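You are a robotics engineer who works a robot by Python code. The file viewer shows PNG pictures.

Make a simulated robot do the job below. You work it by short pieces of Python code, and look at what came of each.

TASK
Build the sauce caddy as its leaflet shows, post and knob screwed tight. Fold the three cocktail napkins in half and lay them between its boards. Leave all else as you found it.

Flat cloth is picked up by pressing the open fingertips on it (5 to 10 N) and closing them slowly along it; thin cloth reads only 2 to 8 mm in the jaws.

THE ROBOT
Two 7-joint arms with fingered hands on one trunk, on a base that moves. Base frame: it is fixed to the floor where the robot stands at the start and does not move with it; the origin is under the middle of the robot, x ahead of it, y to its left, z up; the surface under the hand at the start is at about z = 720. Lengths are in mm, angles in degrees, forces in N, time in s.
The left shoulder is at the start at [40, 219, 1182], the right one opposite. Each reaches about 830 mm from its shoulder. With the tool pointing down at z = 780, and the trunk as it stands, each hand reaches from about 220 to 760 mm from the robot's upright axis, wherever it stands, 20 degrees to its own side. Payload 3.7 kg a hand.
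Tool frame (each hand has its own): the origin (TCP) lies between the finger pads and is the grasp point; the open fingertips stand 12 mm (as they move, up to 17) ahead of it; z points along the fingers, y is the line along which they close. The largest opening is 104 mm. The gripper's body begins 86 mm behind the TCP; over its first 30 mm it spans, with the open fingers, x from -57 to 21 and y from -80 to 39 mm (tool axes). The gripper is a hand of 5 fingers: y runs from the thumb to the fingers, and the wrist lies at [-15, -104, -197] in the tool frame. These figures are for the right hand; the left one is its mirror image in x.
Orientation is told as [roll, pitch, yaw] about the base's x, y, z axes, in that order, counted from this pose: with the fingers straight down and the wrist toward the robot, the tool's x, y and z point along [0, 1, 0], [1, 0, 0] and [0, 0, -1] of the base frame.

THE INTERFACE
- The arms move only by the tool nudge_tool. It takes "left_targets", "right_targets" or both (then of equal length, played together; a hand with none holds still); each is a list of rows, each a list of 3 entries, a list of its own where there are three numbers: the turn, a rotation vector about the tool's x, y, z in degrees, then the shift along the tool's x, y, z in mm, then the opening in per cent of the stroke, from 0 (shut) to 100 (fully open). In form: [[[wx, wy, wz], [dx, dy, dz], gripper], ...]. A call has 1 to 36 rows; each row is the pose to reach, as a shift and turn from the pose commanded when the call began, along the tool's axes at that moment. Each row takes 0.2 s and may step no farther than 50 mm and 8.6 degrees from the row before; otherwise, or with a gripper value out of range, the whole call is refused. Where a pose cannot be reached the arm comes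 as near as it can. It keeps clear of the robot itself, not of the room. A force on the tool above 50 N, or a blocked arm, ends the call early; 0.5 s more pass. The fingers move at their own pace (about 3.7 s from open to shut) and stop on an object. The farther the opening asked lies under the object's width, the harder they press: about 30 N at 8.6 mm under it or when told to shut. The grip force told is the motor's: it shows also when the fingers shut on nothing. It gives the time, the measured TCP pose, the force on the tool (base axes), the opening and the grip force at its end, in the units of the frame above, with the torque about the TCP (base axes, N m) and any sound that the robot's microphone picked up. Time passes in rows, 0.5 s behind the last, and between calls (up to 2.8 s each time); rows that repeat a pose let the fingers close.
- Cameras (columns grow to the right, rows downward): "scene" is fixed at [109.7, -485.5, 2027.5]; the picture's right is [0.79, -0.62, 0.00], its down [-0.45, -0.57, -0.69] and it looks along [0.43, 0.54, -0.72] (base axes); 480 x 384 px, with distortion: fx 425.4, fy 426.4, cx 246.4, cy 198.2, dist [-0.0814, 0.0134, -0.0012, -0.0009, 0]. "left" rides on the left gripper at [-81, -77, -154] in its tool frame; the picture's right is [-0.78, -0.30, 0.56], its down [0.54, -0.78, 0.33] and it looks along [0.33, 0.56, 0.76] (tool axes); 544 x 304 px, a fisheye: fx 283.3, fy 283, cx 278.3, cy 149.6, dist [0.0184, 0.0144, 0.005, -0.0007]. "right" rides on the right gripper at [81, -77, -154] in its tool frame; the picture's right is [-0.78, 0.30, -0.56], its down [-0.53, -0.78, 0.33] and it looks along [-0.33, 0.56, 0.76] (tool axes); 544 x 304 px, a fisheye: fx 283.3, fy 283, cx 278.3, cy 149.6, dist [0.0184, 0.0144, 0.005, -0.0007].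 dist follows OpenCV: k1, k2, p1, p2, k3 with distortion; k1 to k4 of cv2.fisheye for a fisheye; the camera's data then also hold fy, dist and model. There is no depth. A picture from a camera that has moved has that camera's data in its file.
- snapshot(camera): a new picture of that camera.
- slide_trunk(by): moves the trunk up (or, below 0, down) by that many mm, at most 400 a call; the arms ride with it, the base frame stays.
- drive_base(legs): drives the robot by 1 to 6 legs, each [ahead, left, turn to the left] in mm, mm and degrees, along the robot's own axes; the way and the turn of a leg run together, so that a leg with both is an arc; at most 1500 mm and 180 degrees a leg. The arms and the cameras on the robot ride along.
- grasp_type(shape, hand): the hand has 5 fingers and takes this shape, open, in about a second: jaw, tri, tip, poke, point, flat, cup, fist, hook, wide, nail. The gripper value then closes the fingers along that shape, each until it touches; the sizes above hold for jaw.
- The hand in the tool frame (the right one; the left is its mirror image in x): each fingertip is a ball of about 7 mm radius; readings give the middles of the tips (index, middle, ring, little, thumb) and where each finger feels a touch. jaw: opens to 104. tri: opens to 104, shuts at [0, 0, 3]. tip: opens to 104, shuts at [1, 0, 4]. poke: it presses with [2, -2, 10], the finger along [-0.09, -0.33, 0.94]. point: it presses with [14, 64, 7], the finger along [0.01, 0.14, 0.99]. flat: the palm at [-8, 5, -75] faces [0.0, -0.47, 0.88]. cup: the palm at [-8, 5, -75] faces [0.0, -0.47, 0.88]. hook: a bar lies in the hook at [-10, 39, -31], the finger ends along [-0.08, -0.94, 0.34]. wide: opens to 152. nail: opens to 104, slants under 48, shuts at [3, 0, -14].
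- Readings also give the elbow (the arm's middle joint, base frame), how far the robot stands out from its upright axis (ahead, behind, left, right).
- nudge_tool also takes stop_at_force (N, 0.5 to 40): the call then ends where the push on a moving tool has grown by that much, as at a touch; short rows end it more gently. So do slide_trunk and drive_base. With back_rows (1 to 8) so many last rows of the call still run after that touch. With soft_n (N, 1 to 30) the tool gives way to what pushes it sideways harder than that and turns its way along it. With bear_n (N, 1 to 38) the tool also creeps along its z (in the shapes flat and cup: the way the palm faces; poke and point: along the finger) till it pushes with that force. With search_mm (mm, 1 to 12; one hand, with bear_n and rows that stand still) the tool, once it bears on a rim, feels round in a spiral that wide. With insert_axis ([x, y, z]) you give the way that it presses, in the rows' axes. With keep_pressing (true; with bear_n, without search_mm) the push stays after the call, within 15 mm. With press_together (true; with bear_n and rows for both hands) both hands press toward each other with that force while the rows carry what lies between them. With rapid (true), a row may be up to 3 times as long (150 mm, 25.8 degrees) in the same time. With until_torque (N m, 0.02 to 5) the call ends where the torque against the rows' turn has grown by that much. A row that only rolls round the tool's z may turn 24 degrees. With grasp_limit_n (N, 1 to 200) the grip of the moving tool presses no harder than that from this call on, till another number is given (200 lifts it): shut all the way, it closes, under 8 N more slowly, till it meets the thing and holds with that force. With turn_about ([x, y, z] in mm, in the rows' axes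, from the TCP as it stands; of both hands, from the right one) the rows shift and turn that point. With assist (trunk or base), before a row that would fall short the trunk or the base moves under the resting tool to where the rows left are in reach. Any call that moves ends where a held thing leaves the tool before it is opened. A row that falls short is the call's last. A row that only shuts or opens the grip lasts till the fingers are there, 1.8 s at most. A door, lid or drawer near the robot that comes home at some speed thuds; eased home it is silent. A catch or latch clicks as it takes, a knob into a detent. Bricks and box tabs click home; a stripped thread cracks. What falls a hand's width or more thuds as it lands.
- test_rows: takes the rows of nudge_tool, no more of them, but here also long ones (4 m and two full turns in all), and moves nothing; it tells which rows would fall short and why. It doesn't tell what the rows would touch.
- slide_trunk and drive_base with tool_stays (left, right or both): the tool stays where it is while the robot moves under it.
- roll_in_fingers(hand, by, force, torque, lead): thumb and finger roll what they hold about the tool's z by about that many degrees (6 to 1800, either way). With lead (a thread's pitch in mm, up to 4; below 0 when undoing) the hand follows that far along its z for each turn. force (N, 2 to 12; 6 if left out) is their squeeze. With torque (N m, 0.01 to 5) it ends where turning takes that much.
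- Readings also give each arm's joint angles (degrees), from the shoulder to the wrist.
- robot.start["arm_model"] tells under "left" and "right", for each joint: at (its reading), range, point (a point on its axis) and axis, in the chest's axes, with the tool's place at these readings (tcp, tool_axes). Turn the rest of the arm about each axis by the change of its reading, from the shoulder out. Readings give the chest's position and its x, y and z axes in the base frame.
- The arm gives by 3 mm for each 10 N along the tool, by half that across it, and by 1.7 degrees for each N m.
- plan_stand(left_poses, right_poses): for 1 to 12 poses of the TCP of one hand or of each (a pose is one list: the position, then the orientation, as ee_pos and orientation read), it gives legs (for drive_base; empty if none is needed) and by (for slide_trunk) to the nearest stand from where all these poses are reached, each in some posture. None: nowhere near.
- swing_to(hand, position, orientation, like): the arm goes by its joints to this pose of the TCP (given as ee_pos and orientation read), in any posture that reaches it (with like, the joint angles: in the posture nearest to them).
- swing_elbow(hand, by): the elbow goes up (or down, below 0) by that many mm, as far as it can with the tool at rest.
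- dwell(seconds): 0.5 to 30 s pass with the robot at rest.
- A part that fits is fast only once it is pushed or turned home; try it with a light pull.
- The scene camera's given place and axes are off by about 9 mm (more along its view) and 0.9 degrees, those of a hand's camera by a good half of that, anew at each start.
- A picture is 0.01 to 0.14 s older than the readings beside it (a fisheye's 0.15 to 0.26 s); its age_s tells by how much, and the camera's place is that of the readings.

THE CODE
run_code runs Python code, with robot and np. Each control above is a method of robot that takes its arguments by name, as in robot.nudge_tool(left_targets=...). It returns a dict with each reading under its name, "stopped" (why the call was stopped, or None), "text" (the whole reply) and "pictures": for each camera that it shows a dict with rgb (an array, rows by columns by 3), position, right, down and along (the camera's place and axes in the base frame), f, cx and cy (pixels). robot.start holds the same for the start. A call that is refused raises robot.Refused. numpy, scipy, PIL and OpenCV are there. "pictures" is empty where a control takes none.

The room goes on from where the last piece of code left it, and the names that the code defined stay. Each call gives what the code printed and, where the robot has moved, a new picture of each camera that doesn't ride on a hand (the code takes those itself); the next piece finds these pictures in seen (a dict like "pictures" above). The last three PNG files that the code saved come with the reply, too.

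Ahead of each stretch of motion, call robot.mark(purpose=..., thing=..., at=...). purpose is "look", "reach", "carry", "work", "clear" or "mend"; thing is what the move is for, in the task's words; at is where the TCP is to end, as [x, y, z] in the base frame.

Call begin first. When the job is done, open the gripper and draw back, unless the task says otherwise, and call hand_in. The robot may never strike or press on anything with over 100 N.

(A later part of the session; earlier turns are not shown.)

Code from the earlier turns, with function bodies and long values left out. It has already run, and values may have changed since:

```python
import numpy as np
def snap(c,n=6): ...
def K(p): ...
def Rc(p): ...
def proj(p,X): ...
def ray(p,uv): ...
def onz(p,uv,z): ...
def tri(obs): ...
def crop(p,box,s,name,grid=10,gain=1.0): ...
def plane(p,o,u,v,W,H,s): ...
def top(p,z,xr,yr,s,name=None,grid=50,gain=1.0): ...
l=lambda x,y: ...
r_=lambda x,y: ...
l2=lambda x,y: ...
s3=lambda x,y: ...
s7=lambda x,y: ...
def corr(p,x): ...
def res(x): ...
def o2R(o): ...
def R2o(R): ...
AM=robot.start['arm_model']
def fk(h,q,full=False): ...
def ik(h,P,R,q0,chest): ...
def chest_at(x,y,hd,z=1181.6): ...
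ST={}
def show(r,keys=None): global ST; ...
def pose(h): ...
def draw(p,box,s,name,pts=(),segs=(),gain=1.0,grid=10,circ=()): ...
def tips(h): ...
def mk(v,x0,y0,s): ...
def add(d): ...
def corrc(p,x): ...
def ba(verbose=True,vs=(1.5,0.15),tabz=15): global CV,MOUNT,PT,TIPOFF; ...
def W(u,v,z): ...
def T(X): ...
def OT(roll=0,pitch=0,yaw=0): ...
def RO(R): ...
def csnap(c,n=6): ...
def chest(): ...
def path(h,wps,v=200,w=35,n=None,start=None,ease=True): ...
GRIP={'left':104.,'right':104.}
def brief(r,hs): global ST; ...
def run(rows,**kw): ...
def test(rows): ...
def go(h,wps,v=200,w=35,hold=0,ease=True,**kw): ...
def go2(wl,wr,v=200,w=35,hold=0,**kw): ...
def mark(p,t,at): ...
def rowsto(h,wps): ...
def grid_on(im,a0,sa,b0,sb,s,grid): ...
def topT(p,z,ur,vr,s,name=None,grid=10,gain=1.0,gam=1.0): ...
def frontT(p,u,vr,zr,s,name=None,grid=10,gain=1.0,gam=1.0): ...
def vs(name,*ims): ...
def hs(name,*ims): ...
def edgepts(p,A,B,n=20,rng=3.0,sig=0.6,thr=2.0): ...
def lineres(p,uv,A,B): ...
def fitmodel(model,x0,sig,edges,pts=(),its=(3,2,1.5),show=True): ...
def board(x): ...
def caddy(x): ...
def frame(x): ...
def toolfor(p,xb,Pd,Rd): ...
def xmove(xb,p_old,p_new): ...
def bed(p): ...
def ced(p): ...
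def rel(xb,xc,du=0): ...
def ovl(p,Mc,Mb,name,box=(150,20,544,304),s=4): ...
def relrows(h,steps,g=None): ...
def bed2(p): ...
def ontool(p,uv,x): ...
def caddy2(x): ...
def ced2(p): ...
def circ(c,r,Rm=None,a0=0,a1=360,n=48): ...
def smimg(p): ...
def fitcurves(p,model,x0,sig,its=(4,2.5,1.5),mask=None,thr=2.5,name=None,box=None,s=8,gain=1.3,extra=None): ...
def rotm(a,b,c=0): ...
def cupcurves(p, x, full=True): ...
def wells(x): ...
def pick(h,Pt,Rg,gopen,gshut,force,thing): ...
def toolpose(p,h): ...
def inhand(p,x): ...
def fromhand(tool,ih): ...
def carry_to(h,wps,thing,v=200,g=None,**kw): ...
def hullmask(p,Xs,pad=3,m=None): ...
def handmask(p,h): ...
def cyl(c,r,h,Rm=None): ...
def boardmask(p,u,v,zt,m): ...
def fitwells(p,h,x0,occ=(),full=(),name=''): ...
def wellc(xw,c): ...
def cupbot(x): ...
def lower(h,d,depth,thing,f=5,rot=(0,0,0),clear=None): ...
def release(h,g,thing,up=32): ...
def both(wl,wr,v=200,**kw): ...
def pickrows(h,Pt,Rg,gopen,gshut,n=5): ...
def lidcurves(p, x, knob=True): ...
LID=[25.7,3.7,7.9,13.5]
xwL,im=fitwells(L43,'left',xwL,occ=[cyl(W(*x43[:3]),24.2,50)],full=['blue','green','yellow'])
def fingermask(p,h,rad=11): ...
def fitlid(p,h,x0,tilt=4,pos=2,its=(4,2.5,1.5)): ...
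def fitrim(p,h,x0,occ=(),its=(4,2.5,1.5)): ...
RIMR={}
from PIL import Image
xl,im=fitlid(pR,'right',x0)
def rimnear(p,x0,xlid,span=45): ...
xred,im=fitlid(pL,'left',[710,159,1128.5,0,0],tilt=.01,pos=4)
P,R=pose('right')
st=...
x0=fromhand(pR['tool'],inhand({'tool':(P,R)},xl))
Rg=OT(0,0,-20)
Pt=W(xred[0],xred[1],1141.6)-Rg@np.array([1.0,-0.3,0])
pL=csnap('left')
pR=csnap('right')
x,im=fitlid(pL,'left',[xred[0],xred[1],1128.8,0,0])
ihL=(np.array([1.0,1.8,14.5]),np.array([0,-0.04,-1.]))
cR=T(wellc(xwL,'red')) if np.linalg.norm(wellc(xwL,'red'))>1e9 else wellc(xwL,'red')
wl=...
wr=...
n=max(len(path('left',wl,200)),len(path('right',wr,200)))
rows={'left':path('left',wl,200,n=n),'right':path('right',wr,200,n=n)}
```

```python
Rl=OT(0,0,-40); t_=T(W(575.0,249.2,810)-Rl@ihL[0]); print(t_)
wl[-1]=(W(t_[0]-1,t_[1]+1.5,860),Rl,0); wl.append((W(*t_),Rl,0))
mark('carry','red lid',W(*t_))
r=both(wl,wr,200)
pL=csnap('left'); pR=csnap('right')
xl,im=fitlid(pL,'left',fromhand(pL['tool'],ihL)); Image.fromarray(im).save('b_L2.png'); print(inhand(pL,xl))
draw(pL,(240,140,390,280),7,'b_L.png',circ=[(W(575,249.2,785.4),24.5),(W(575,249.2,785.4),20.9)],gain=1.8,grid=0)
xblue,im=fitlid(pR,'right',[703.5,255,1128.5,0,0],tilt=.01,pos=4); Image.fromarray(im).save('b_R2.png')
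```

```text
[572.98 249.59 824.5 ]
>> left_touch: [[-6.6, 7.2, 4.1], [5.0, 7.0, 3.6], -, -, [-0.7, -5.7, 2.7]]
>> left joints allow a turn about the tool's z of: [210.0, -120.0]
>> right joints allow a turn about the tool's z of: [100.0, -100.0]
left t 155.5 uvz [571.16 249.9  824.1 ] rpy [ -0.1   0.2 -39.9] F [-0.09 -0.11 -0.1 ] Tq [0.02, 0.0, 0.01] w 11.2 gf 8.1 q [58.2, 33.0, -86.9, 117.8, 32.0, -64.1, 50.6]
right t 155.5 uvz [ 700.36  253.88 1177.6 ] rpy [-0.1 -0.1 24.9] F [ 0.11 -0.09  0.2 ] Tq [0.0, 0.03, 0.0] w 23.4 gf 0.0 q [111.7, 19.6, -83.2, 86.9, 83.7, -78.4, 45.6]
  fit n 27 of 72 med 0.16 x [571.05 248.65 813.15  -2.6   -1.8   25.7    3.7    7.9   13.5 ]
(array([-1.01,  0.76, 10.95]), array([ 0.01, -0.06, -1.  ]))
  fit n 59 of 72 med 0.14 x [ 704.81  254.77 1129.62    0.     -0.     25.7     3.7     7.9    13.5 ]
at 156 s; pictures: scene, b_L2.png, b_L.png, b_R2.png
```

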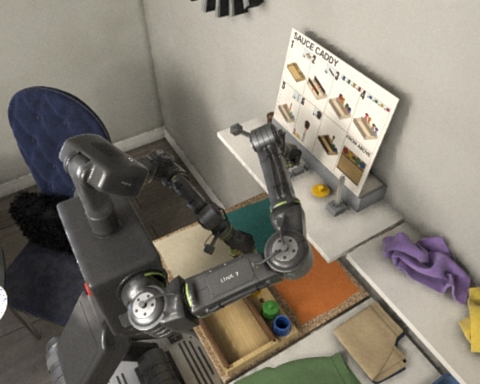

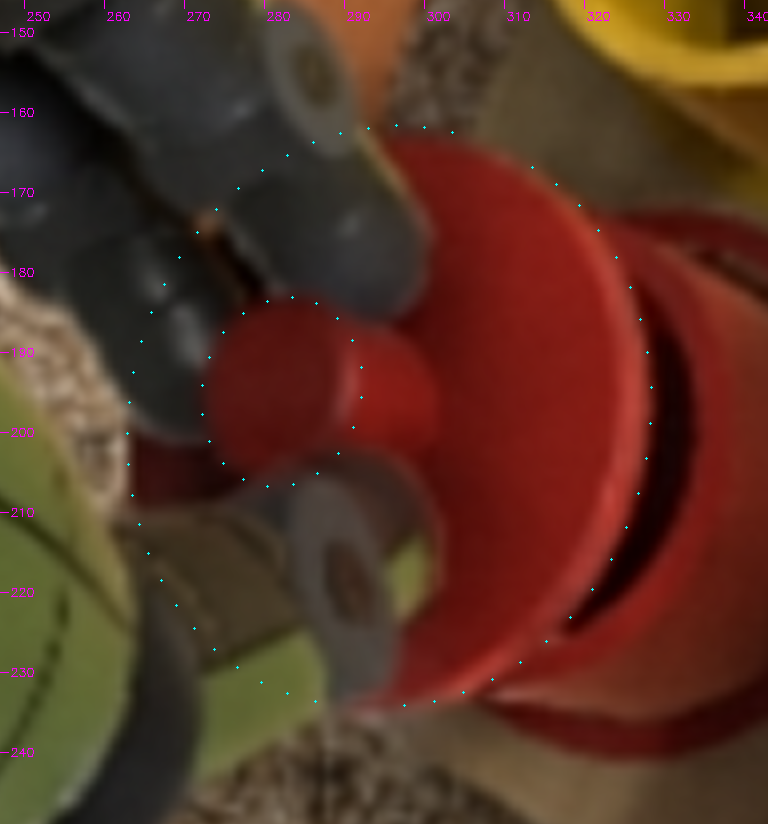

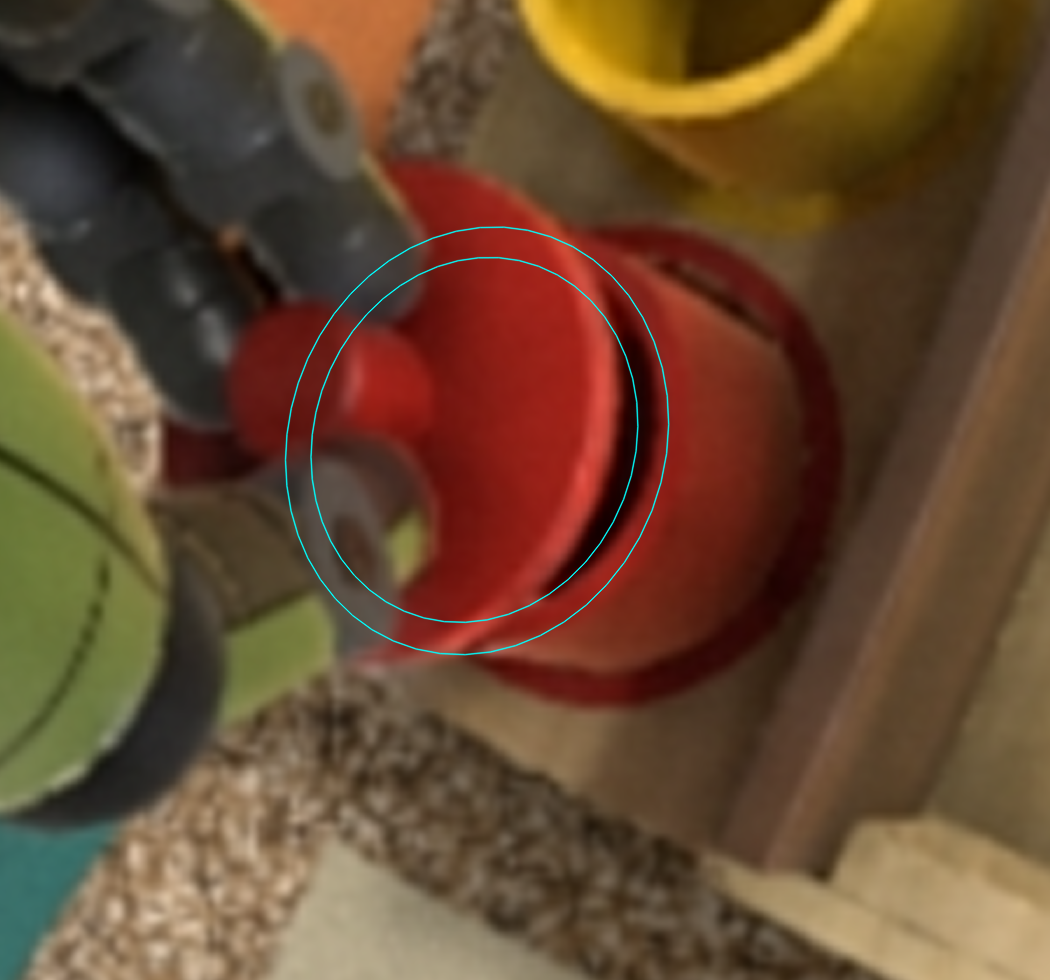

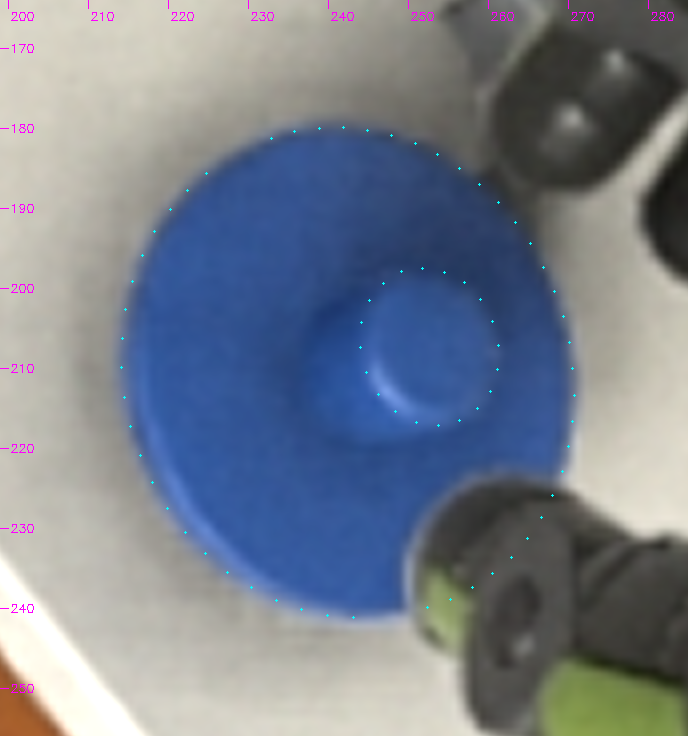

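```python
def lidfix(p,h,x0,zoff):
    x0=np.array(x0,float); x0[2]=T(p['tool'][0])[2]-zoff
    return fitcurves(p,lambda x:lidcurves(p,x)[:3],np.r_[x0[:5],LID],[2,2,.01,2,2,.01,.01,.01,.01],its=(4,2.5,1.5),name='',thr=1.0,mask=fingermask(p,h),gain=1.5)
xl,_=lidfix(pL,'left',[572.7,249,0,0,0],13.6)
xr,im=rimnear(pL,[573.1,249,785.4],xl,40)
P,R=pose('left'); mark('carry','red lid',P+[0,0,-22])
d=np.r_[(xr[:2]-xl[:2]).clip(-2,2),0]; print('d',d)
st=[([d[0]*.7,d[1]*.7,-5],[0,0,0])]+[([d[0],d[1],-z],[0,0,0]) for z in (10,14,18,22,26,28)]
r=run({'left':relrows('left',st)},stop_at_force=3)
pL=csnap('left'); x,im=fitlid(pL,'left',[573,249,789,0,0])
draw(pL,(240,140,390,280),7,'b_L.png',circ=[(W(xr[0],xr[1],789.1),25.7)],gain=1.8,grid=0)
```

```text
fit n 26 of 72 med 0.14 x [572.32 248.86 810.5    0.37  -1.9   25.7    3.7    7.9   13.5 ]
  fit n 24 of 24 med 0.09 x [573.51 247.2  785.4 ]
d [ 1.19 -1.66  0.  ]
>> left_touch: [[-5.6, 8.1, 3.9], [5.1, 5.7, 4.7], -, -, [-1.1, -7.1, 4.1]]
>> left joints allow a turn about the tool's z of: [210.0, -70.0]
>> stopped in row 7 (left hand): the force on the tool changed by as much as was asked; the commanded pose now lies on the row's line, as far along as the tool got
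left t 157.7 uvz [572.32 248.63 797.5 ] rpy [  0.    0.2 -40. ] F [-0.18 -0.22  0.5 ] Tq [0.03, -0.01, 0.01] w 10.2 gf 8.6 q [56.0, 32.3, -89.0, 114.3, 28.8, -60.7, 51.0]
  fit n 25 of 72 med 0.23 x [572.41 248.77 787.42   0.84   4.69  25.7    3.7    7.9   13.5 ]
at 158 s; pictures: scene, b_L.png
```

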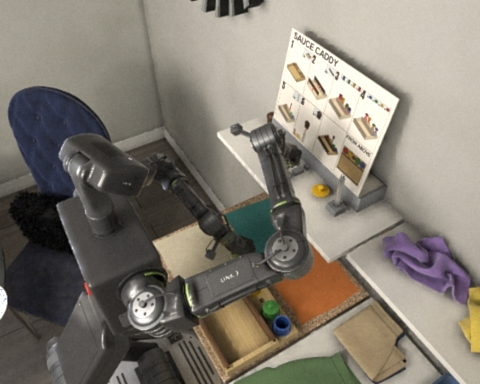

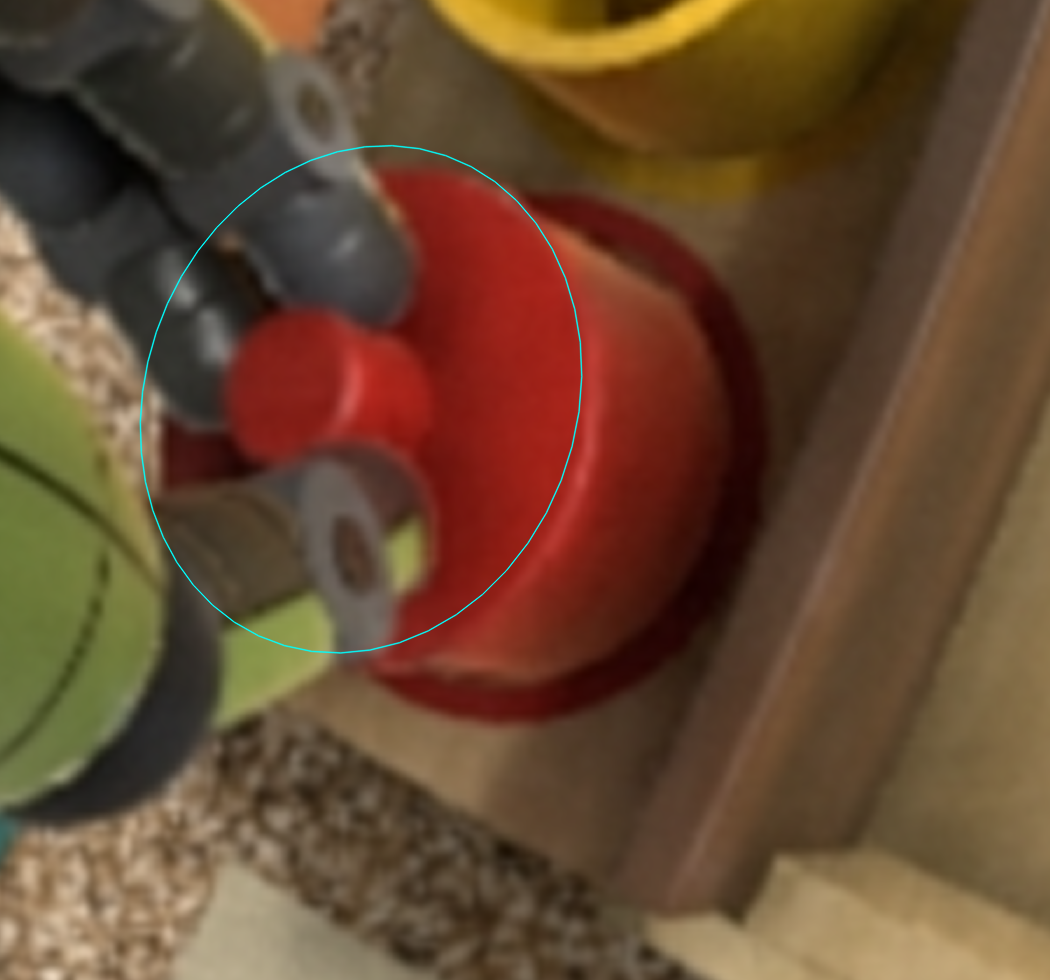

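```python
release('left',22,'red lid',up=28)
Rg=OT(0,0,25); Pt=W(xblue[0]+.3,xblue[1]-.2,1142.0)-Rg@np.array([-0.6,0.3,0])
mark('reach','blue lid',Pt)
r=run({'right':pickrows('right',Pt,Rg,24,0)},grasp_limit_n=8)
pL=csnap('left'); pR=csnap('right')
x,im=lidfix(pR,'right',[xblue[0],xblue[1],0,0,0],13); Image.fromarray(im).save('b_R2.png'); ihR=inhand(pR,x); print(ihR)
x,im=fitlid(pL,'left',[573,249,787,0,0],tilt=.01); Image.fromarray(im).save('b_L2.png')
xy_,im=fitrim(pL,'left',[574.5,185,785.4]); Image.fromarray(im).save('b_L3.png')
```

```text
>> left joints allow a turn about the tool's z of: [210.0, -120.0]
left t 159.6 uvz [572.3  248.73 824.9 ] rpy [ -0.1   0.2 -39.9] F [ 0.11 -0.09  0.2 ] Tq [0.01, 0.04, -0.01] w 29.8 gf 0.1 q [58.4, 32.7, -87.2, 117.4, 32.1, -63.9, 50.8]
>> left_mean force: [-0.09, -0.11, 0.06]
>> right_mean force: [0.16, -0.15, 0.12]
>> right_touch: [[5.6, 5.5, 5.3], [-5.7, 7.1, 3.5], -, -, [0.2, -7.1, 2.2]]
>> right joints allow a turn about the tool's z of: [110.0, -100.0]
right t 162.6 uvz [ 704.25  255.04 1142.5 ] rpy [-0.1  0.  24.9] F [ 0.11 -0.09  0.2 ] Tq [0.01, 0.02, 0.01] w 5.4 gf 8.1 q [108.2, 20.4, -84.8, 89.8, 80.0, -75.8, 47.9]
  fit n 22 of 72 med 0.15 x [ 703.95  253.43 1129.5    -1.93    4.76   25.7     3.7     7.9    13.5 ]
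(array([-1.31, -0.95, 13.  ]), array([-0.01,  0.09, -1.  ]))
  fit n 48 of 72 med 0.38 x [574.81 247.58 783.03   0.    -0.    25.7    3.7    7.9   13.5 ]
  fit n 72 of 72 med 0.17 x [574.75 184.44 783.49]
at 163 s; pictures: scene, b_R2.png, b_L2.png, b_L3.png
```

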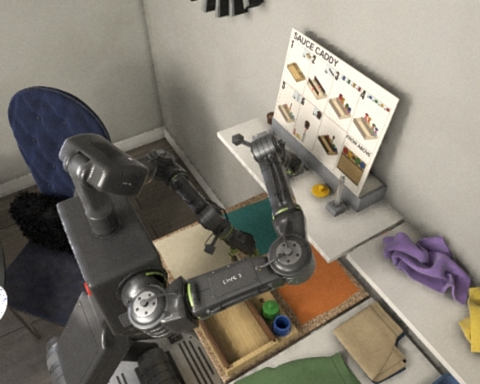

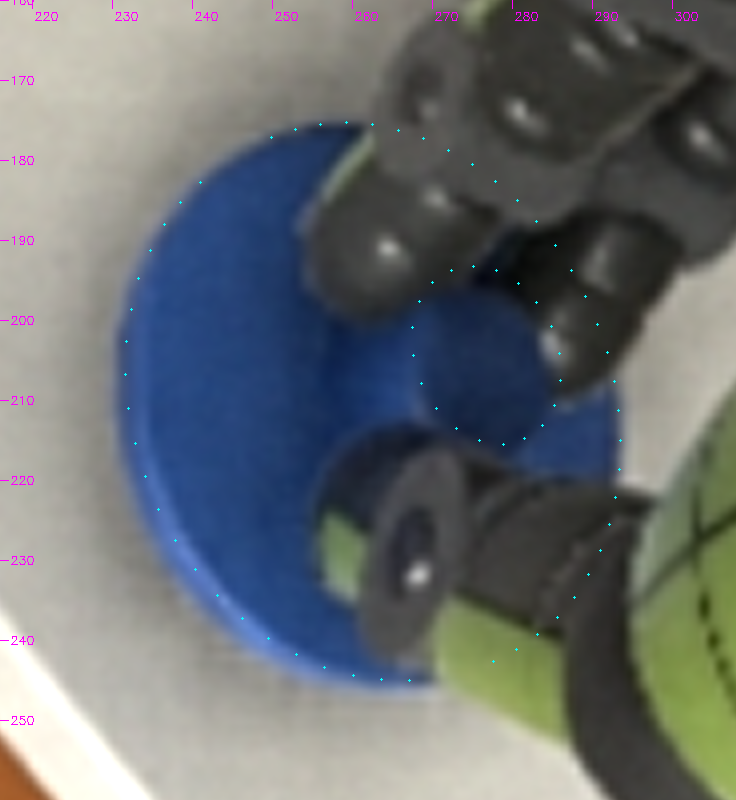

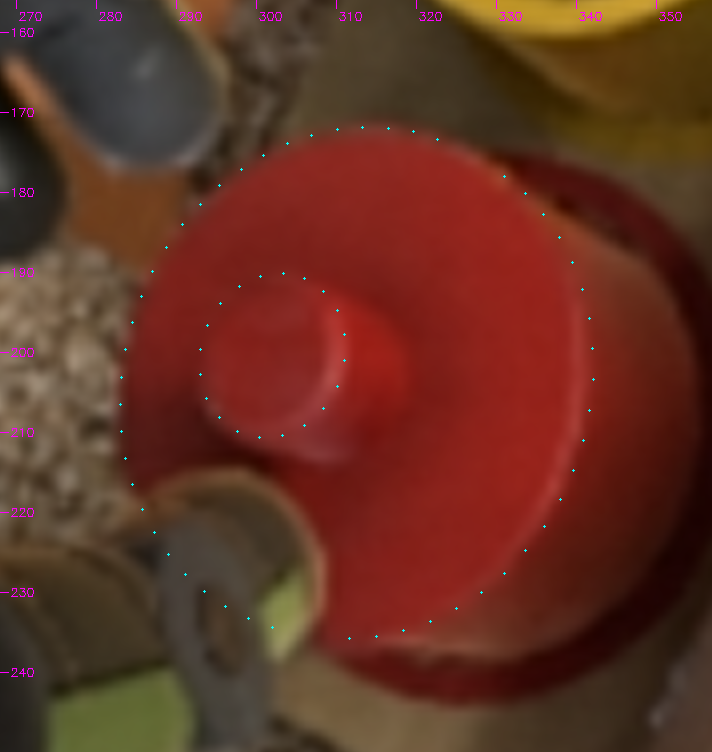

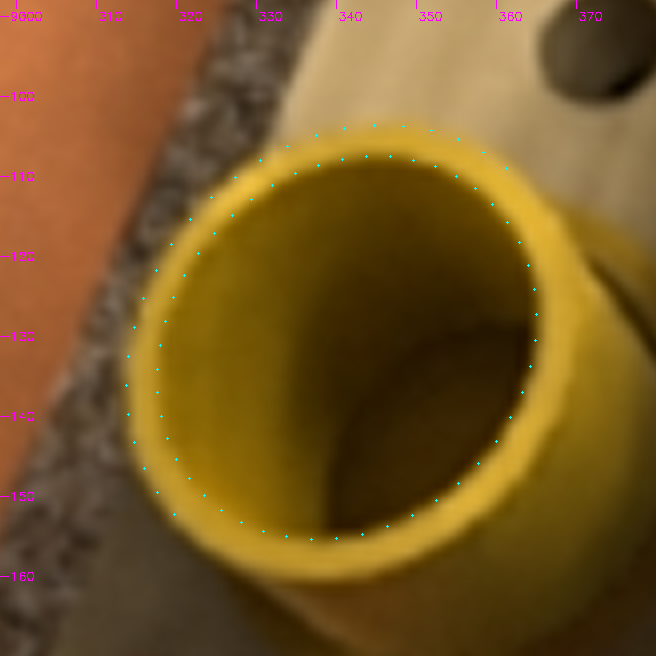

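```python
Rr=OT(0,0,25); ihR=(np.array([-1.0,-0.6,13.]),np.array([0,0,-1.]))
t_=T(W(570.2,9.3,808)-Rr@ihR[0]); print(t_)
wr=[(W(702,254,1160),Rr,0),(W(680,230,1188),Rr,0),(W(590,110,1185),OT(0,0,22),0),(W(562,40,1090),OT(0,0,20),0),(W(563,22,960),OT(0,0,22),0),(W(t_[0]-1,t_[1]+1,860),Rr,0),(W(*t_),Rr,0)]
wl=[(W(566,256,860),OT(0,0,-39),24),(W(555,270,930),OT(0,0,-35),24),(W(550,275,1070),OT(0,0,-28),24),(W(585,255,1180),OT(0,-4,-20),24),(W(700,200,1200),OT(0,-10,-10),22),(W(772,172,1182),OT(0,-12,-6),21)]
n=max(len(path('left',wl,200)),len(path('right',wr,200))); print(n)
rows={'left':path('left',wl,200,n=n),'right':path('right',wr,200,n=n)}
for k in range(n):
    print(k,[T(pose(h)[0]+pose(h)[1]@np.array(rows[h][k][1])).round(0) for h in rows])
test(rows); print(AM['left']['range'])
test({'left':rowsto('left',[(w[0],w[1]) for w in wl]+[(W(792,171,1143),OT(0,-12,-6)),(W(780,171,1142),OT(0,0,-6))])})
```

```text
[570.32  10.46 821.  ]
18
0 [array([569., 252., 842.]), array([ 702.,  254., 1161.])]
1 [array([563., 260., 876.]), array([ 685.,  235., 1186.])]
2 [array([557., 267., 909.]), array([ 661.,  207., 1188.])]
3 [array([554., 271., 944.]), array([ 637.,  179., 1187.])]
4 [array([552., 273., 979.]), array([ 615.,  149., 1187.])]
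5 [array([ 551.,  274., 1014.]), array([ 595.,  118., 1185.])]
6 [array([ 550.,  275., 1049.]), array([ 579.,   88., 1173.])]
7 [array([ 551.,  275., 1084.]), array([ 570.,   65., 1146.])]
8 [array([ 556.,  271., 1119.]), array([ 564.,   48., 1114.])]
9 [array([ 567.,  265., 1152.]), array([ 562.,   37., 1078.])]
10 [array([ 584.,  255., 1180.]), array([ 562.,   31., 1042.])]
11 [array([ 614.,  240., 1190.]), array([ 563.,   27., 1005.])]
12 [array([ 645.,  225., 1196.]), array([563.,  23., 968.])]
13 [array([ 677.,  210., 1199.]), array([564.,  18., 932.])]
14 [array([ 709.,  196., 1200.]), array([567.,  14., 895.])]
15 [array([ 741.,  183., 1193.]), array([569.,  11., 858.])]
16 [array([ 763.,  175., 1186.]), array([570.,  11., 832.])]
17 [array([ 772.,  172., 1182.]), array([570.,  10., 821.])]
test: every row is in reach
left fingertips at the last pose, as now bent (base frame): [[804.0, 69.0, 1183.0], [808.0, 86.0, 1183.0], [773.0, 110.0, 1236.0], [773.0, 123.0, 1241.0], [766.0, 86.0, 1176.0]]
right fingertips at the last pose, as now bent (base frame): [[574.0, -44.0, 817.0], [581.0, -60.0, 817.0], [570.0, -80.0, 883.0], [573.0, -92.0, 889.0], [557.0, -59.0, 818.0]]
[[-66.0, 170.0], [-23.0, 147.0], [-147.0, 147.0], [2.0, 144.0], [-164.0, 164.0], [-115.0, 115.0], [-172.0, 172.0]]
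test: left hand would fall short: row 5, 6, 7, 8 (row 5: the arm would meet the other arm; short by 95.0 mm and 9.0 degrees; the last pose is in reach with the trunk moved by -100.0 mm; with assist the robot looks for a place from which the rows are in reach)
left fingertips at the last pose, as now bent (base frame): [[811.0, 67.0, 1138.0], [815.0, 84.0, 1138.0], [792.0, 106.0, 1198.0], [793.0, 118.0, 1204.0], [773.0, 84.0, 1140.0]]
at 163 s; pictures: scene
```

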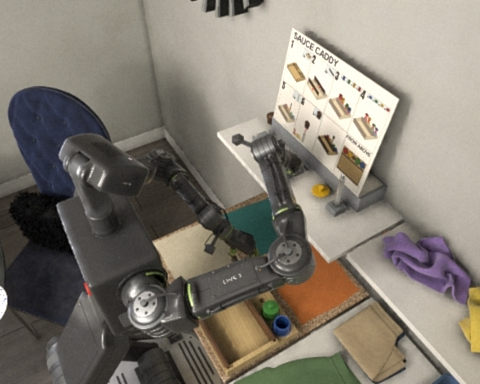

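```python
mark('carry','blue lid',W(*t_))
r=run(rows)
pL=csnap('left'); pR=csnap('right')
xl,im=lidfix(pR,'right',fromhand(pR['tool'],ihR),12.5); Image.fromarray(im).save('b_R2.png'); print(inhand(pR,xl))
draw(pR,(195,150,335,280),7,'b_R.png',circ=[(W(570.2,9.3,784.5),24.5),(W(570.2,9.3,784.5),20.9)],gain=1.8,grid=0)
xyel,im=fitlid(pL,'left',[792.6,171,1129,0,0],tilt=.01,pos=4)
draw(pL,(180,60,440,290),4,'b_L.png',circ=[(W(*xyel[:3]),25.7)],segs=[(W(829,55,1180),W(829,300,1180)),(W(829,55,1120),W(829,300,1120))],grid=0)
```

```text
>> right_touch: [[6.0, 5.9, 4.5], [-4.7, 7.6, 3.9], -, -, [-0.2, -7.0, 3.2]]
>> left joints allow a turn about the tool's z of: [90.0, -60.0]
>> right joints allow a turn about the tool's z of: [120.0, -20.0]
left t 167.4 uvz [ 771.01  171.35 1182.5 ] rpy [  0.  -12.1  -6.4] F [ 0.03 -0.3   0.1 ] Tq [0.02, 0.02, 0.02] w 22.7 gf 0.0 q [103.1, 3.6, -75.1, 72.9, 54.5, -85.1, 60.3]
right t 167.4 uvz [571.67  10.58 820.3 ] rpy [-0.1  0.  25.3] F [0.1  0.01 0.  ] Tq [-0.02, 0.03, 0.0] w 5.8 gf 8.0 q [69.8, 70.7, -103.0, 125.1, 32.9, -41.4, 54.1]
  fit n 28 of 72 med 0.21 x [570.24   9.09 807.8   -0.52  -1.09  25.7    3.7    7.9   13.5 ]
(array([-0.71, -1.94, 12.5 ]), array([ 0.01, -0.01, -1.  ]))
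  fit n 61 of 72 med 0.21 x [ 791.91  172.73 1128.24   -0.     -0.     25.7     3.7     7.9    13.5 ]
at 167 s; pictures: scene, b_R2.png, b_R.png, b_L.png
```

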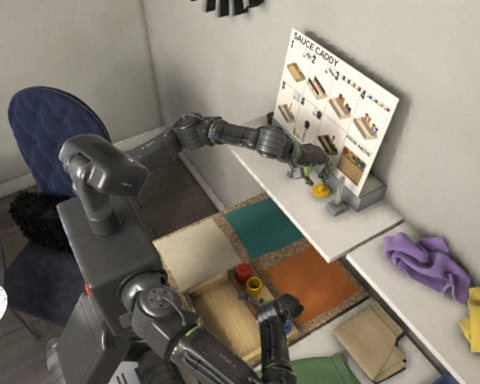

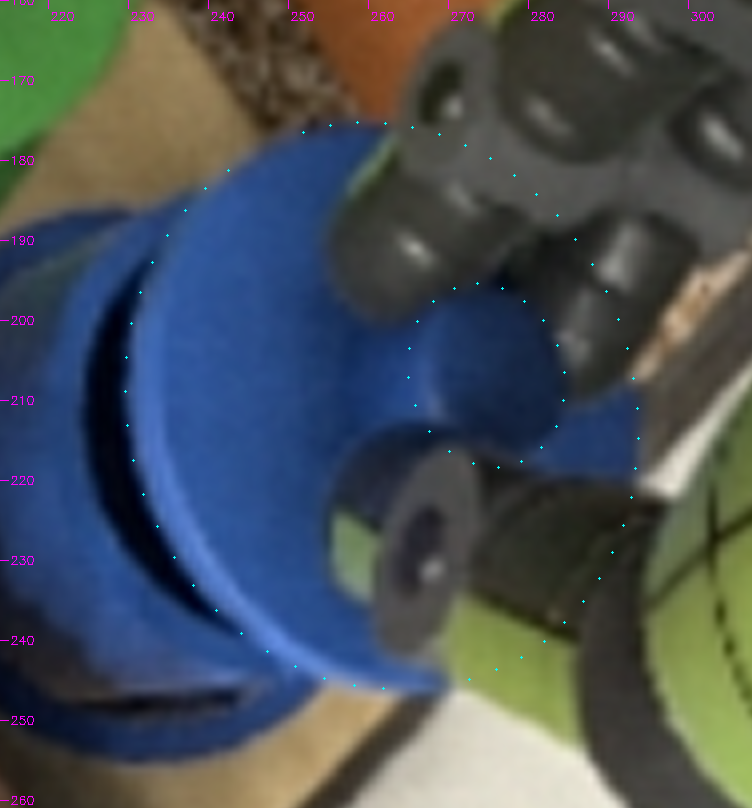

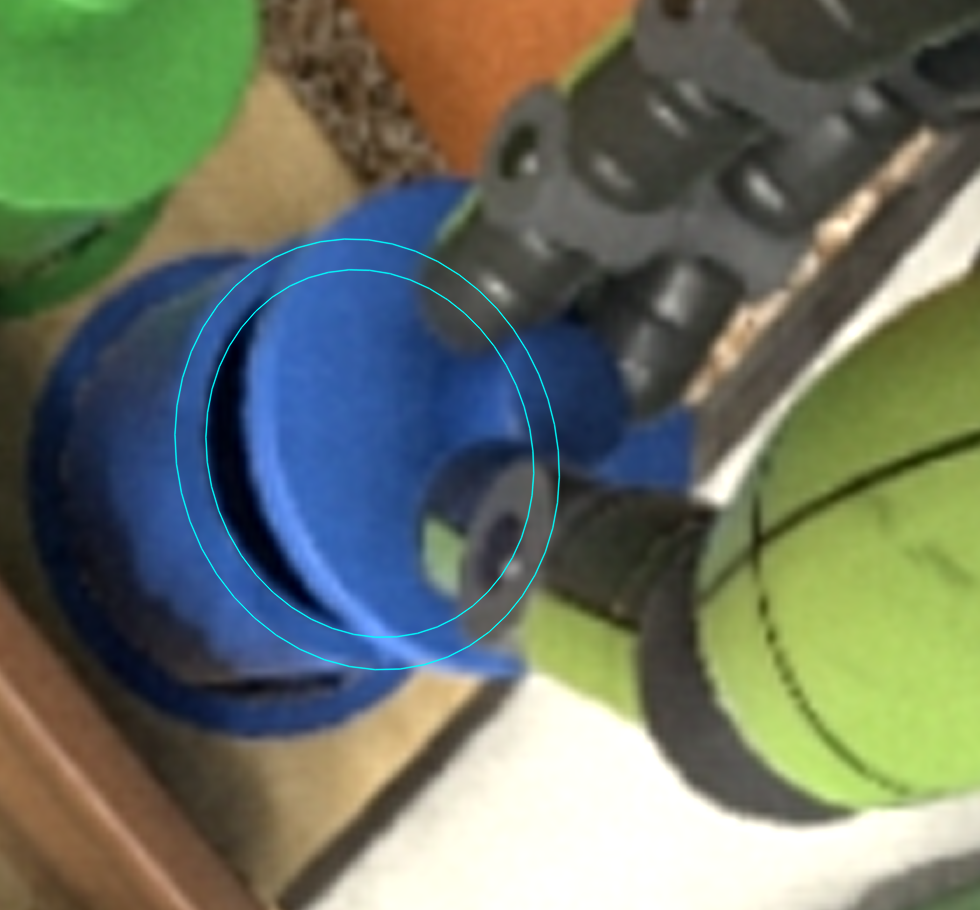

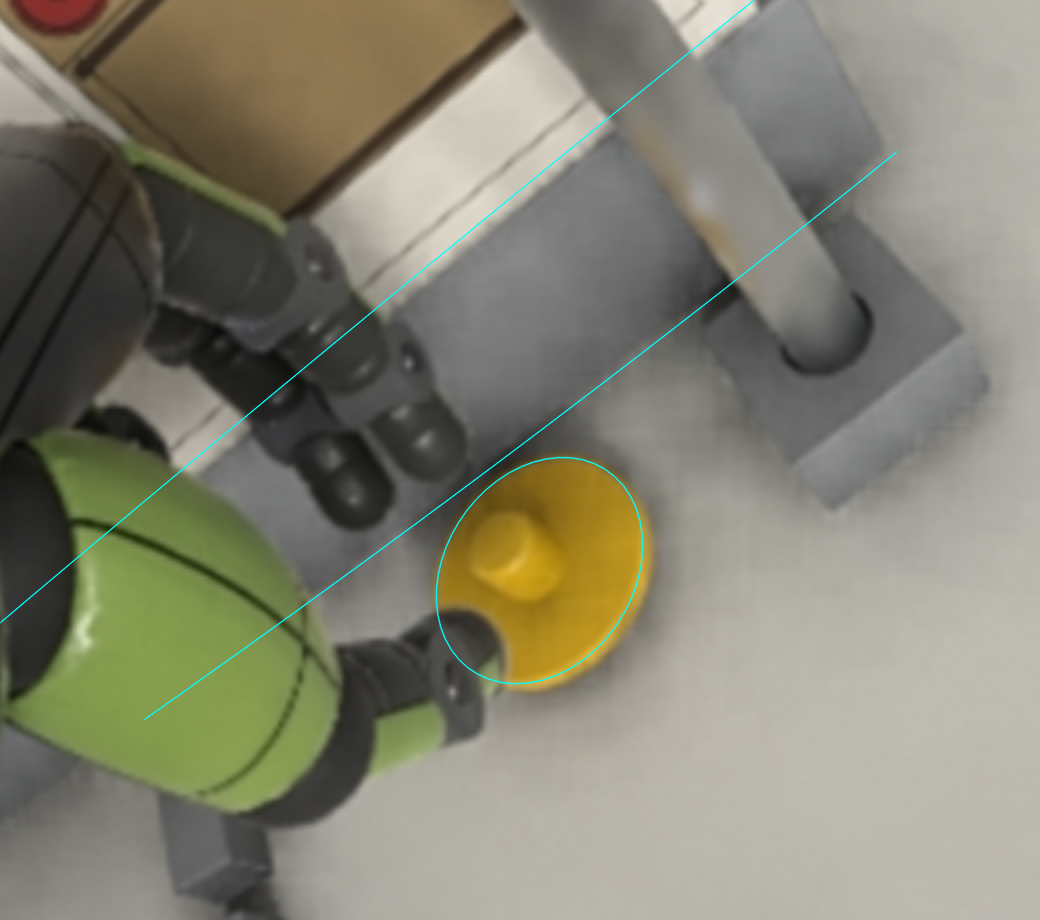

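```python
P,R=pose('right'); mark('carry','blue lid',P+[0,0,-23])
st=[([0.2,0.1,-z],[0,0,0]) for z in (5,10,14,18,22,25,27)]
r=run({'right':relrows('right',st)},stop_at_force=3)
z=T(pose('right')[0])[2]
if z<799.5: release('right',22,'blue lid',up=28)
pR=csnap('right'); draw(pR,(150,100,400,304),4,'b_R.png',gain=1.6,grid=0)
P,R=pose('left'); print((np.array(ST['left_fingertips'])-P)@R)
```

```text
>> right_touch: [[5.1, 5.2, 6.5], [-4.2, 6.7, 4.9], -, -, [-0.2, -6.5, 2.5]]
>> right joints allow a turn about the tool's z of: [130.0, -20.0]
>> stopped in row 7 (right hand): the force on the tool changed by as much as was asked; the commanded pose now lies on the row's line, as far along as the tool got
right t 169.4 uvz [572.69  10.49 798.3 ] rpy [-0.1 -0.1 25.3] F [0.3  0.03 0.7 ] Tq [0.02, 0.0, 0.01] w 5.8 gf 7.5 q [66.2, 69.1, -102.8, 122.4, 28.6, -39.4, 56.3]
>> right joints allow a turn about the tool's z of: [120.0, -20.0]
right t 171.2 uvz [571.73  10.08 826.  ] rpy [-0.1  0.  25.3] F [0. 0. 0.] Tq [-0.01, -0.01, -0.01] w 26.6 gf 0.1 q [69.6, 71.3, -101.8, 125.7, 34.2, -42.0, 52.9]
[[-239.63 -989.27  992.89]
 [-236.02 -972.12  996.57]
 [-256.06 -965.71 1060.02]
 [-255.27 -954.34 1068.29]
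 [-273.76 -973.99  997.09]]
at 171 s; pictures: scene, b_R.png
```

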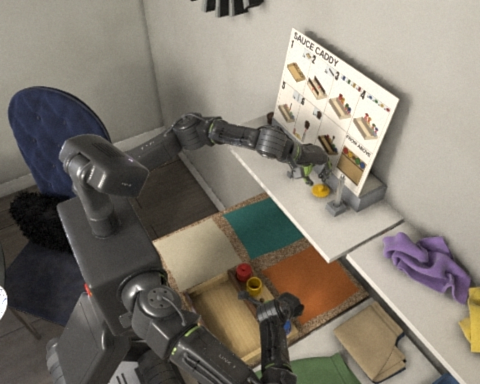

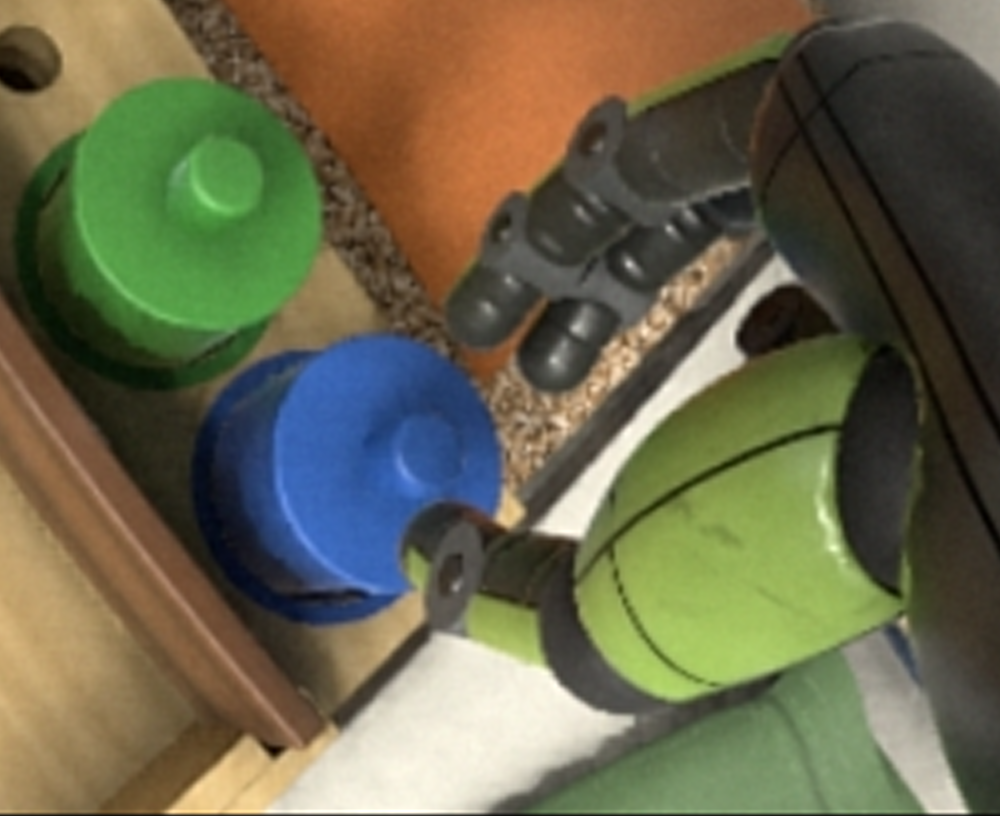

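```python
print(ST['left_fingertips'])
tp=np.array(ST['left_fingertips']); xm=(tp[0,0]+tp[1,0])/2; print(xm)
v0=xyel[1]-xm*0.7
wl=[(W(784,v0,1162),OT(0,-14,-2),21),(W(785.6,v0,1152),OT(0,-14,-2),21),(W(785.6,v0,1145.9),OT(0,-14,-2),21),(W(782,v0,1143.8),OT(0,-7,-2),21),(W(777,v0,1141.8),OT(0,0,-2),21)]
P0,R0=pose('left')
rows=rowsto('left',[(W(779,v0,1173),OT(0,-13,-4))]+[(w[0],w[1]) for w in wl])
for x in rows: x[2]=21/104*100
test({'left':rows})
mark('reach','yellow lid',wl[-1][0])
r=run({'left':rows},stop_at_force=4)
pL=csnap('left'); draw(pL,(220,120,380,270),6,'b_L.png',gain=1.2,grid=0)
x,im=fitlid(pL,'left',[783,xyel[1],1128.3,0,0],tilt=.01,pos=4); print(inhand(pL,x))
```

```text
[[-8.0, 17.5, 4.3], [9.9, 17.1, 4.3], [24.5, -6.8, -56.4], [37.2, -8.9, -62.1], [-0.2, -19.3, 3.4]]
0.9500000000000002
test: every row is in reach
left fingertips at the last pose, as now bent (base frame): [[807.0, 71.0, 1138.0], [810.0, 88.0, 1138.0], [789.0, 108.0, 1198.0], [789.0, 120.0, 1204.0], [773.0, 85.0, 1139.0]]
>> left_touch: [[-11.8, 17.8, 12.1], -, -, -, -]
>> left joints allow a turn about the tool's z of: [80.0, -40.0]
left t 173.9 uvz [ 776.83  171.52 1142.  ] rpy [ 0.1 -0.1 -1.9] F [ 0.03 -0.3   1.6 ] Tq [0.0, -0.01, 0.01] w 23.0 gf 0.0 q [102.0, -2.0, -76.4, 59.0, 61.9, -87.5, 56.5]
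  fit n 35 of 72 med 0.22 x [ 781.42  172.33 1128.91   -0.     -0.     25.7     3.7     7.9    13.5 ]
(array([ 0.93,  4.53, 13.1 ]), array([ 0.,  0., -1.]))
at 174 s; pictures: scene, b_L.png
```

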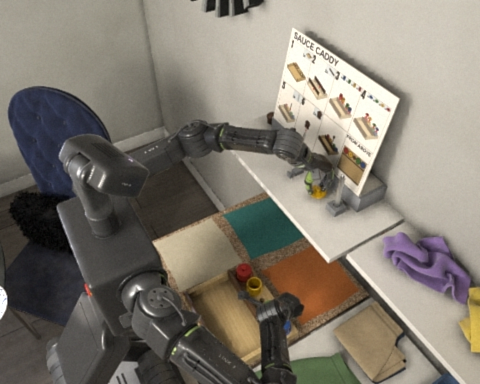

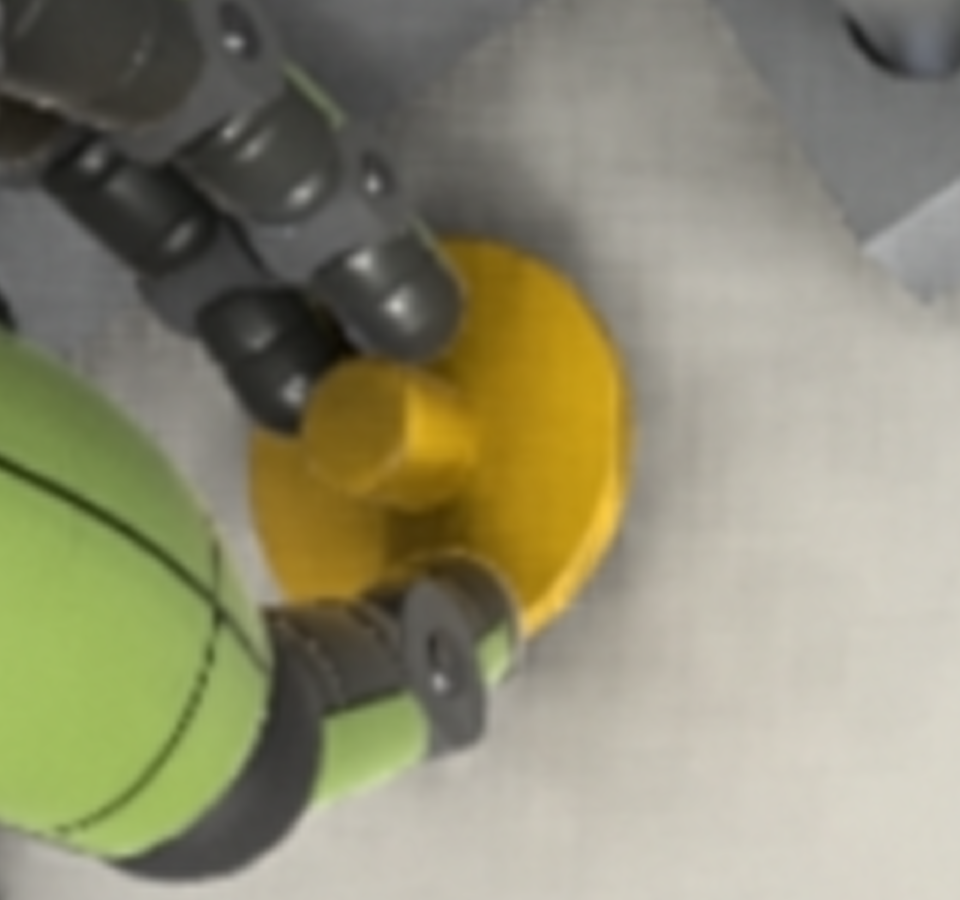

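```python
P,R=pose('left'); mark('reach','yellow lid',P)
r=run({'left':relrows('left',[([1.2,0,0.4],[0,0,0],0),([1.2,0,0.4],[0,0,0],0),([1.2,0,0.4],[0,0,0],0)])},grasp_limit_n=8)
pL=csnap('left'); x,im=lidfix(pL,'left',[778,172,0,0,0],13.2); Image.fromarray(im).save('b_L2.png'); print(inhand(pL,x))
mark('reach','post',W(783.7,88,1232))
r=robot.grasp_type(shape='tip',hand='right'); brief(r,['right']); GRIP['right']=104; print(ST['right_fingertips'])
Rl=OT(0,0,-40); t_=T(W(574.4,184.6,807)-Rl@np.array([0.3,1.5,13.2])); print(t_)
wl=[(W(772,172,1160),OT(0,0,-3),0),(W(740,180,1188),OT(0,0,-8),0),(W(590,245,1182),OT(0,0,-25),0),(W(550,262,1080),OT(0,0,-33),0),(W(558,235,930),OT(0,0,-38),0),(W(t_[0]-1,t_[1]+3,860),Rl,0),(W(*t_),Rl,0)]
wr=[(W(566,5,870),OT(0,0,24),95),(W(563,-5,960),OT(0,0,20),80),(W(563,-5,1090),OT(0,0,15),60),(W(600,15,1230),OT(0,0,12),45),(W(700,60,1295),OT(0,0,10),36),(W(765,84,1290),OT(0,0,8),34)]
n=max(len(path('left',wl,200)),len(path('right',wr,200))); print(n)
rows={'left':path('left',wl,200,n=n),'right':path('right',wr,200,n=n)}
for k in range(n):
    print(k,[T(pose(h)[0]+pose(h)[1]@np.array(rows[h][k][1])).round(0) for h in rows])
test(rows)
```

```text
>> left_mean force: [0.33, -0.21, 1.22]
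>> left_touch: [[-5.7, 4.7, 3.4], [5.3, 5.2, 3.6], -, -, [0.4, -9.7, 3.9]]
>> right_mean force: [0.06, -0.03, -0.06]
>> left joints allow a turn about the tool's z of: [80.0, -40.0]
left t 175.0 uvz [ 778.1   171.87 1142.3 ] rpy [ 0.1 -0.1 -1.9] F [ 0.02 -0.2   0.6 ] Tq [0.03, 0.06, 0.01] w 9.6 gf 7.5 q [103.0, -1.9, -78.1, 58.6, 63.5, -86.5, 56.8]
  fit n 24 of 72 med 0.20 x [ 777.03  172.61 1129.1     0.96    8.44   25.7     3.7     7.9    13.5 ]
(array([ 0.68, -1.11, 13.2 ]), array([-0.01,  0.15, -0.99]))
>> left_touch: [[-5.6, 5.9, 4.5], [5.2, 5.5, 3.3], -, -, [0.6, -8.1, 3.1]]
right t 175.9 uvz [571.74   9.98 825.7 ] rpy [-0.1  0.  25.3] F [ 0.12 -0.19  0.  ] Tq [0.02, 0.01, 0.0] w 103.4 gf 0.1 q [69.6, 71.2, -101.8, 125.7, 34.1, -41.9, 53.0]
[[0.9, 57.2, 3.2], [-9.1, -3.6, -42.5], [-25.2, -7.2, -54.4], [-36.7, -8.6, -61.9], [1.1, -58.5, 2.4]]
[573.06 185.33 820.2 ]
19
0 [array([ 773.,  172., 1159.]), array([570.,   9., 838.])]
1 [array([ 750.,  177., 1185.]), array([566.,   6., 865.])]
2 [array([ 716.,  188., 1188.]), array([565.,   2., 894.])]
3 [array([ 683.,  202., 1187.]), array([563.,  -3., 926.])]
4 [array([ 651.,  217., 1186.]), array([563.,  -5., 959.])]
5 [array([ 619.,  232., 1185.]), array([563.,  -5., 992.])]
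6 [array([ 587.,  246., 1181.]), array([ 563.,   -5., 1025.])]
7 [array([ 567.,  255., 1153.]), array([ 563.,   -5., 1060.])]
8 [array([ 556.,  260., 1120.]), array([ 563.,   -5., 1097.])]
9 [array([ 550.,  262., 1085.]), array([ 568.,   -2., 1135.])]
10 [array([ 550.,  260., 1049.]), array([ 576.,    2., 1171.])]
11 [array([ 552.,  256., 1014.]), array([ 589.,    9., 1207.])]
12 [array([554., 249., 979.]), array([ 606.,   18., 1239.])]
13 [array([557., 240., 945.]), array([ 631.,   30., 1265.])]
14 [array([561., 226., 913.]), array([ 661.,   43., 1284.])]
15 [array([568., 203., 887.]), array([ 694.,   58., 1295.])]
16 [array([572., 188., 856.]), array([ 730.,   71., 1294.])]
17 [array([573., 186., 831.]), array([ 754.,   80., 1292.])]
18 [array([573., 185., 820.]), array([ 765.,   84., 1290.])]
test: every row is in reach
left fingertips at the last pose, as now bent (base frame): [[591.0, 105.0, 816.0], [603.0, 118.0, 817.0], [604.0, 141.0, 883.0], [612.0, 148.0, 889.0], [582.0, 128.0, 818.0]]
right fingertips at the last pose, as now bent (base frame): [[827.0, -3.0, 1287.0], [766.0, -15.0, 1333.0], [763.0, -31.0, 1345.0], [763.0, -43.0, 1352.0], [711.0, -7.0, 1288.0]]
at 176 s; pictures: scene, b_L2.png
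```

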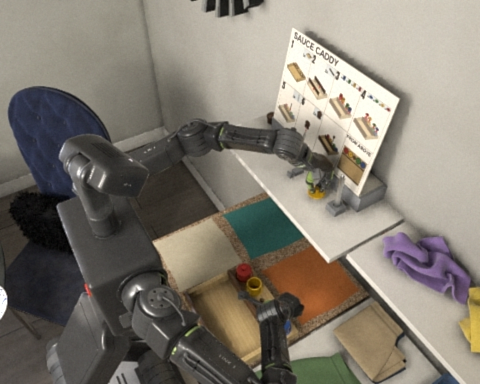

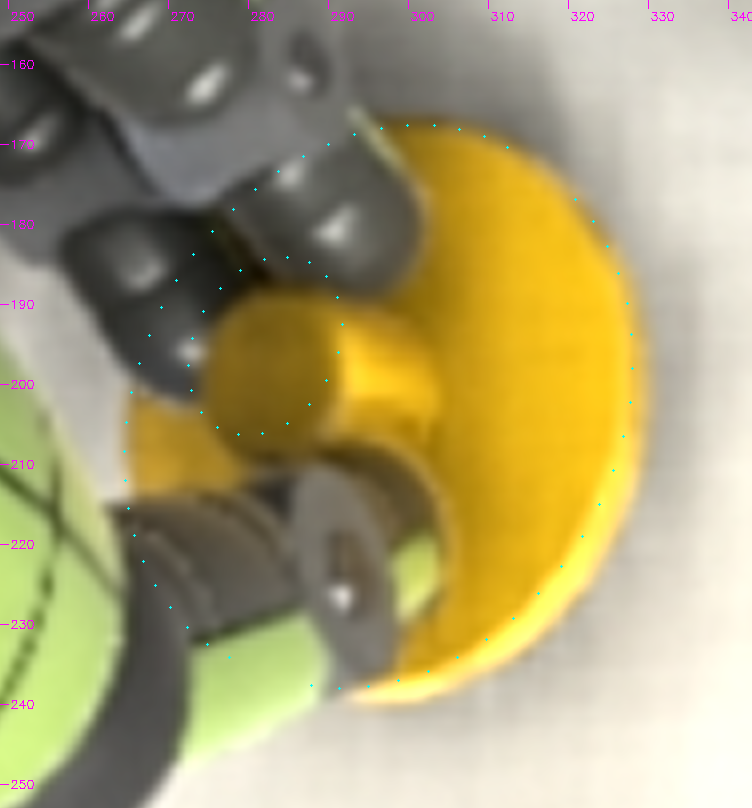

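```python
ihL=(np.array([0.3,-1.3,13.2]),np.array([0,0,-1.]))
t_=T(W(574.4,184.6,807)-Rl@ihL[0]); print(t_)
wl[-2]=(W(t_[0]-1,t_[1]+3,860),Rl,0); wl[-1]=(W(*t_),Rl,0)
mark('carry','yellow lid',W(*t_))
r=both(wl,wr,200)
pL=csnap('left'); pR=csnap('right'); R40=pR
xl,im=lidfix(pL,'left',fromhand(pL['tool'],ihL),13.2); Image.fromarray(im).save('b_L2.png'); print(inhand(pL,xl))
draw(pL,(240,140,390,280),7,'b_L.png',circ=[(W(574.7,184.4,783.5),24.5),(W(574.7,184.4,783.5),20.9)],gain=1.3,grid=0)
draw(pR,(140,120,380,304),6,'b_R.png',segs=[(W(783.7,88,1140),W(783.7,88,1255))],grid=0)
```

```text
[575.2  183.53 820.2 ]
>> left_touch: [[-6.4, 6.0, 4.7], [4.8, 5.3, 4.0], -, -, [-0.3, -8.3, 4.3]]
>> left joints allow a turn about the tool's z of: [40.0, -130.0]
>> right joints allow a turn about the tool's z of: [80.0, -60.0]
left t 180.8 uvz [575.37 183.95 821.2 ] rpy [ -0.3   0.2 -40.2] F [-0.08 -0.21  0.  ] Tq [0.02, -0.01, 0.02] w 9.3 gf 7.7 q [65.8, 20.7, -95.8, 109.7, 32.3, -63.0, 60.2]
right t 180.8 uvz [ 764.73   82.95 1290.2 ] rpy [ 0.2 -0.2  8. ] F [ 0.11 -0.09  0.  ] Tq [0.0, 0.0, 0.0] w 35.2 gf 0.1 q [118.9, 26.9, -78.5, 63.9, 84.0, -90.9, 30.0]
  fit n 31 of 72 med 0.27 x [574.58 184.55 808.     0.11   1.3   25.7    3.7    7.9   13.5 ]
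(array([ 0.02, -0.95, 13.2 ]), array([ 0.01,  0.02, -1.  ]))
at 181 s; pictures: scene, b_L2.png, b_L.png, b_R.png
```

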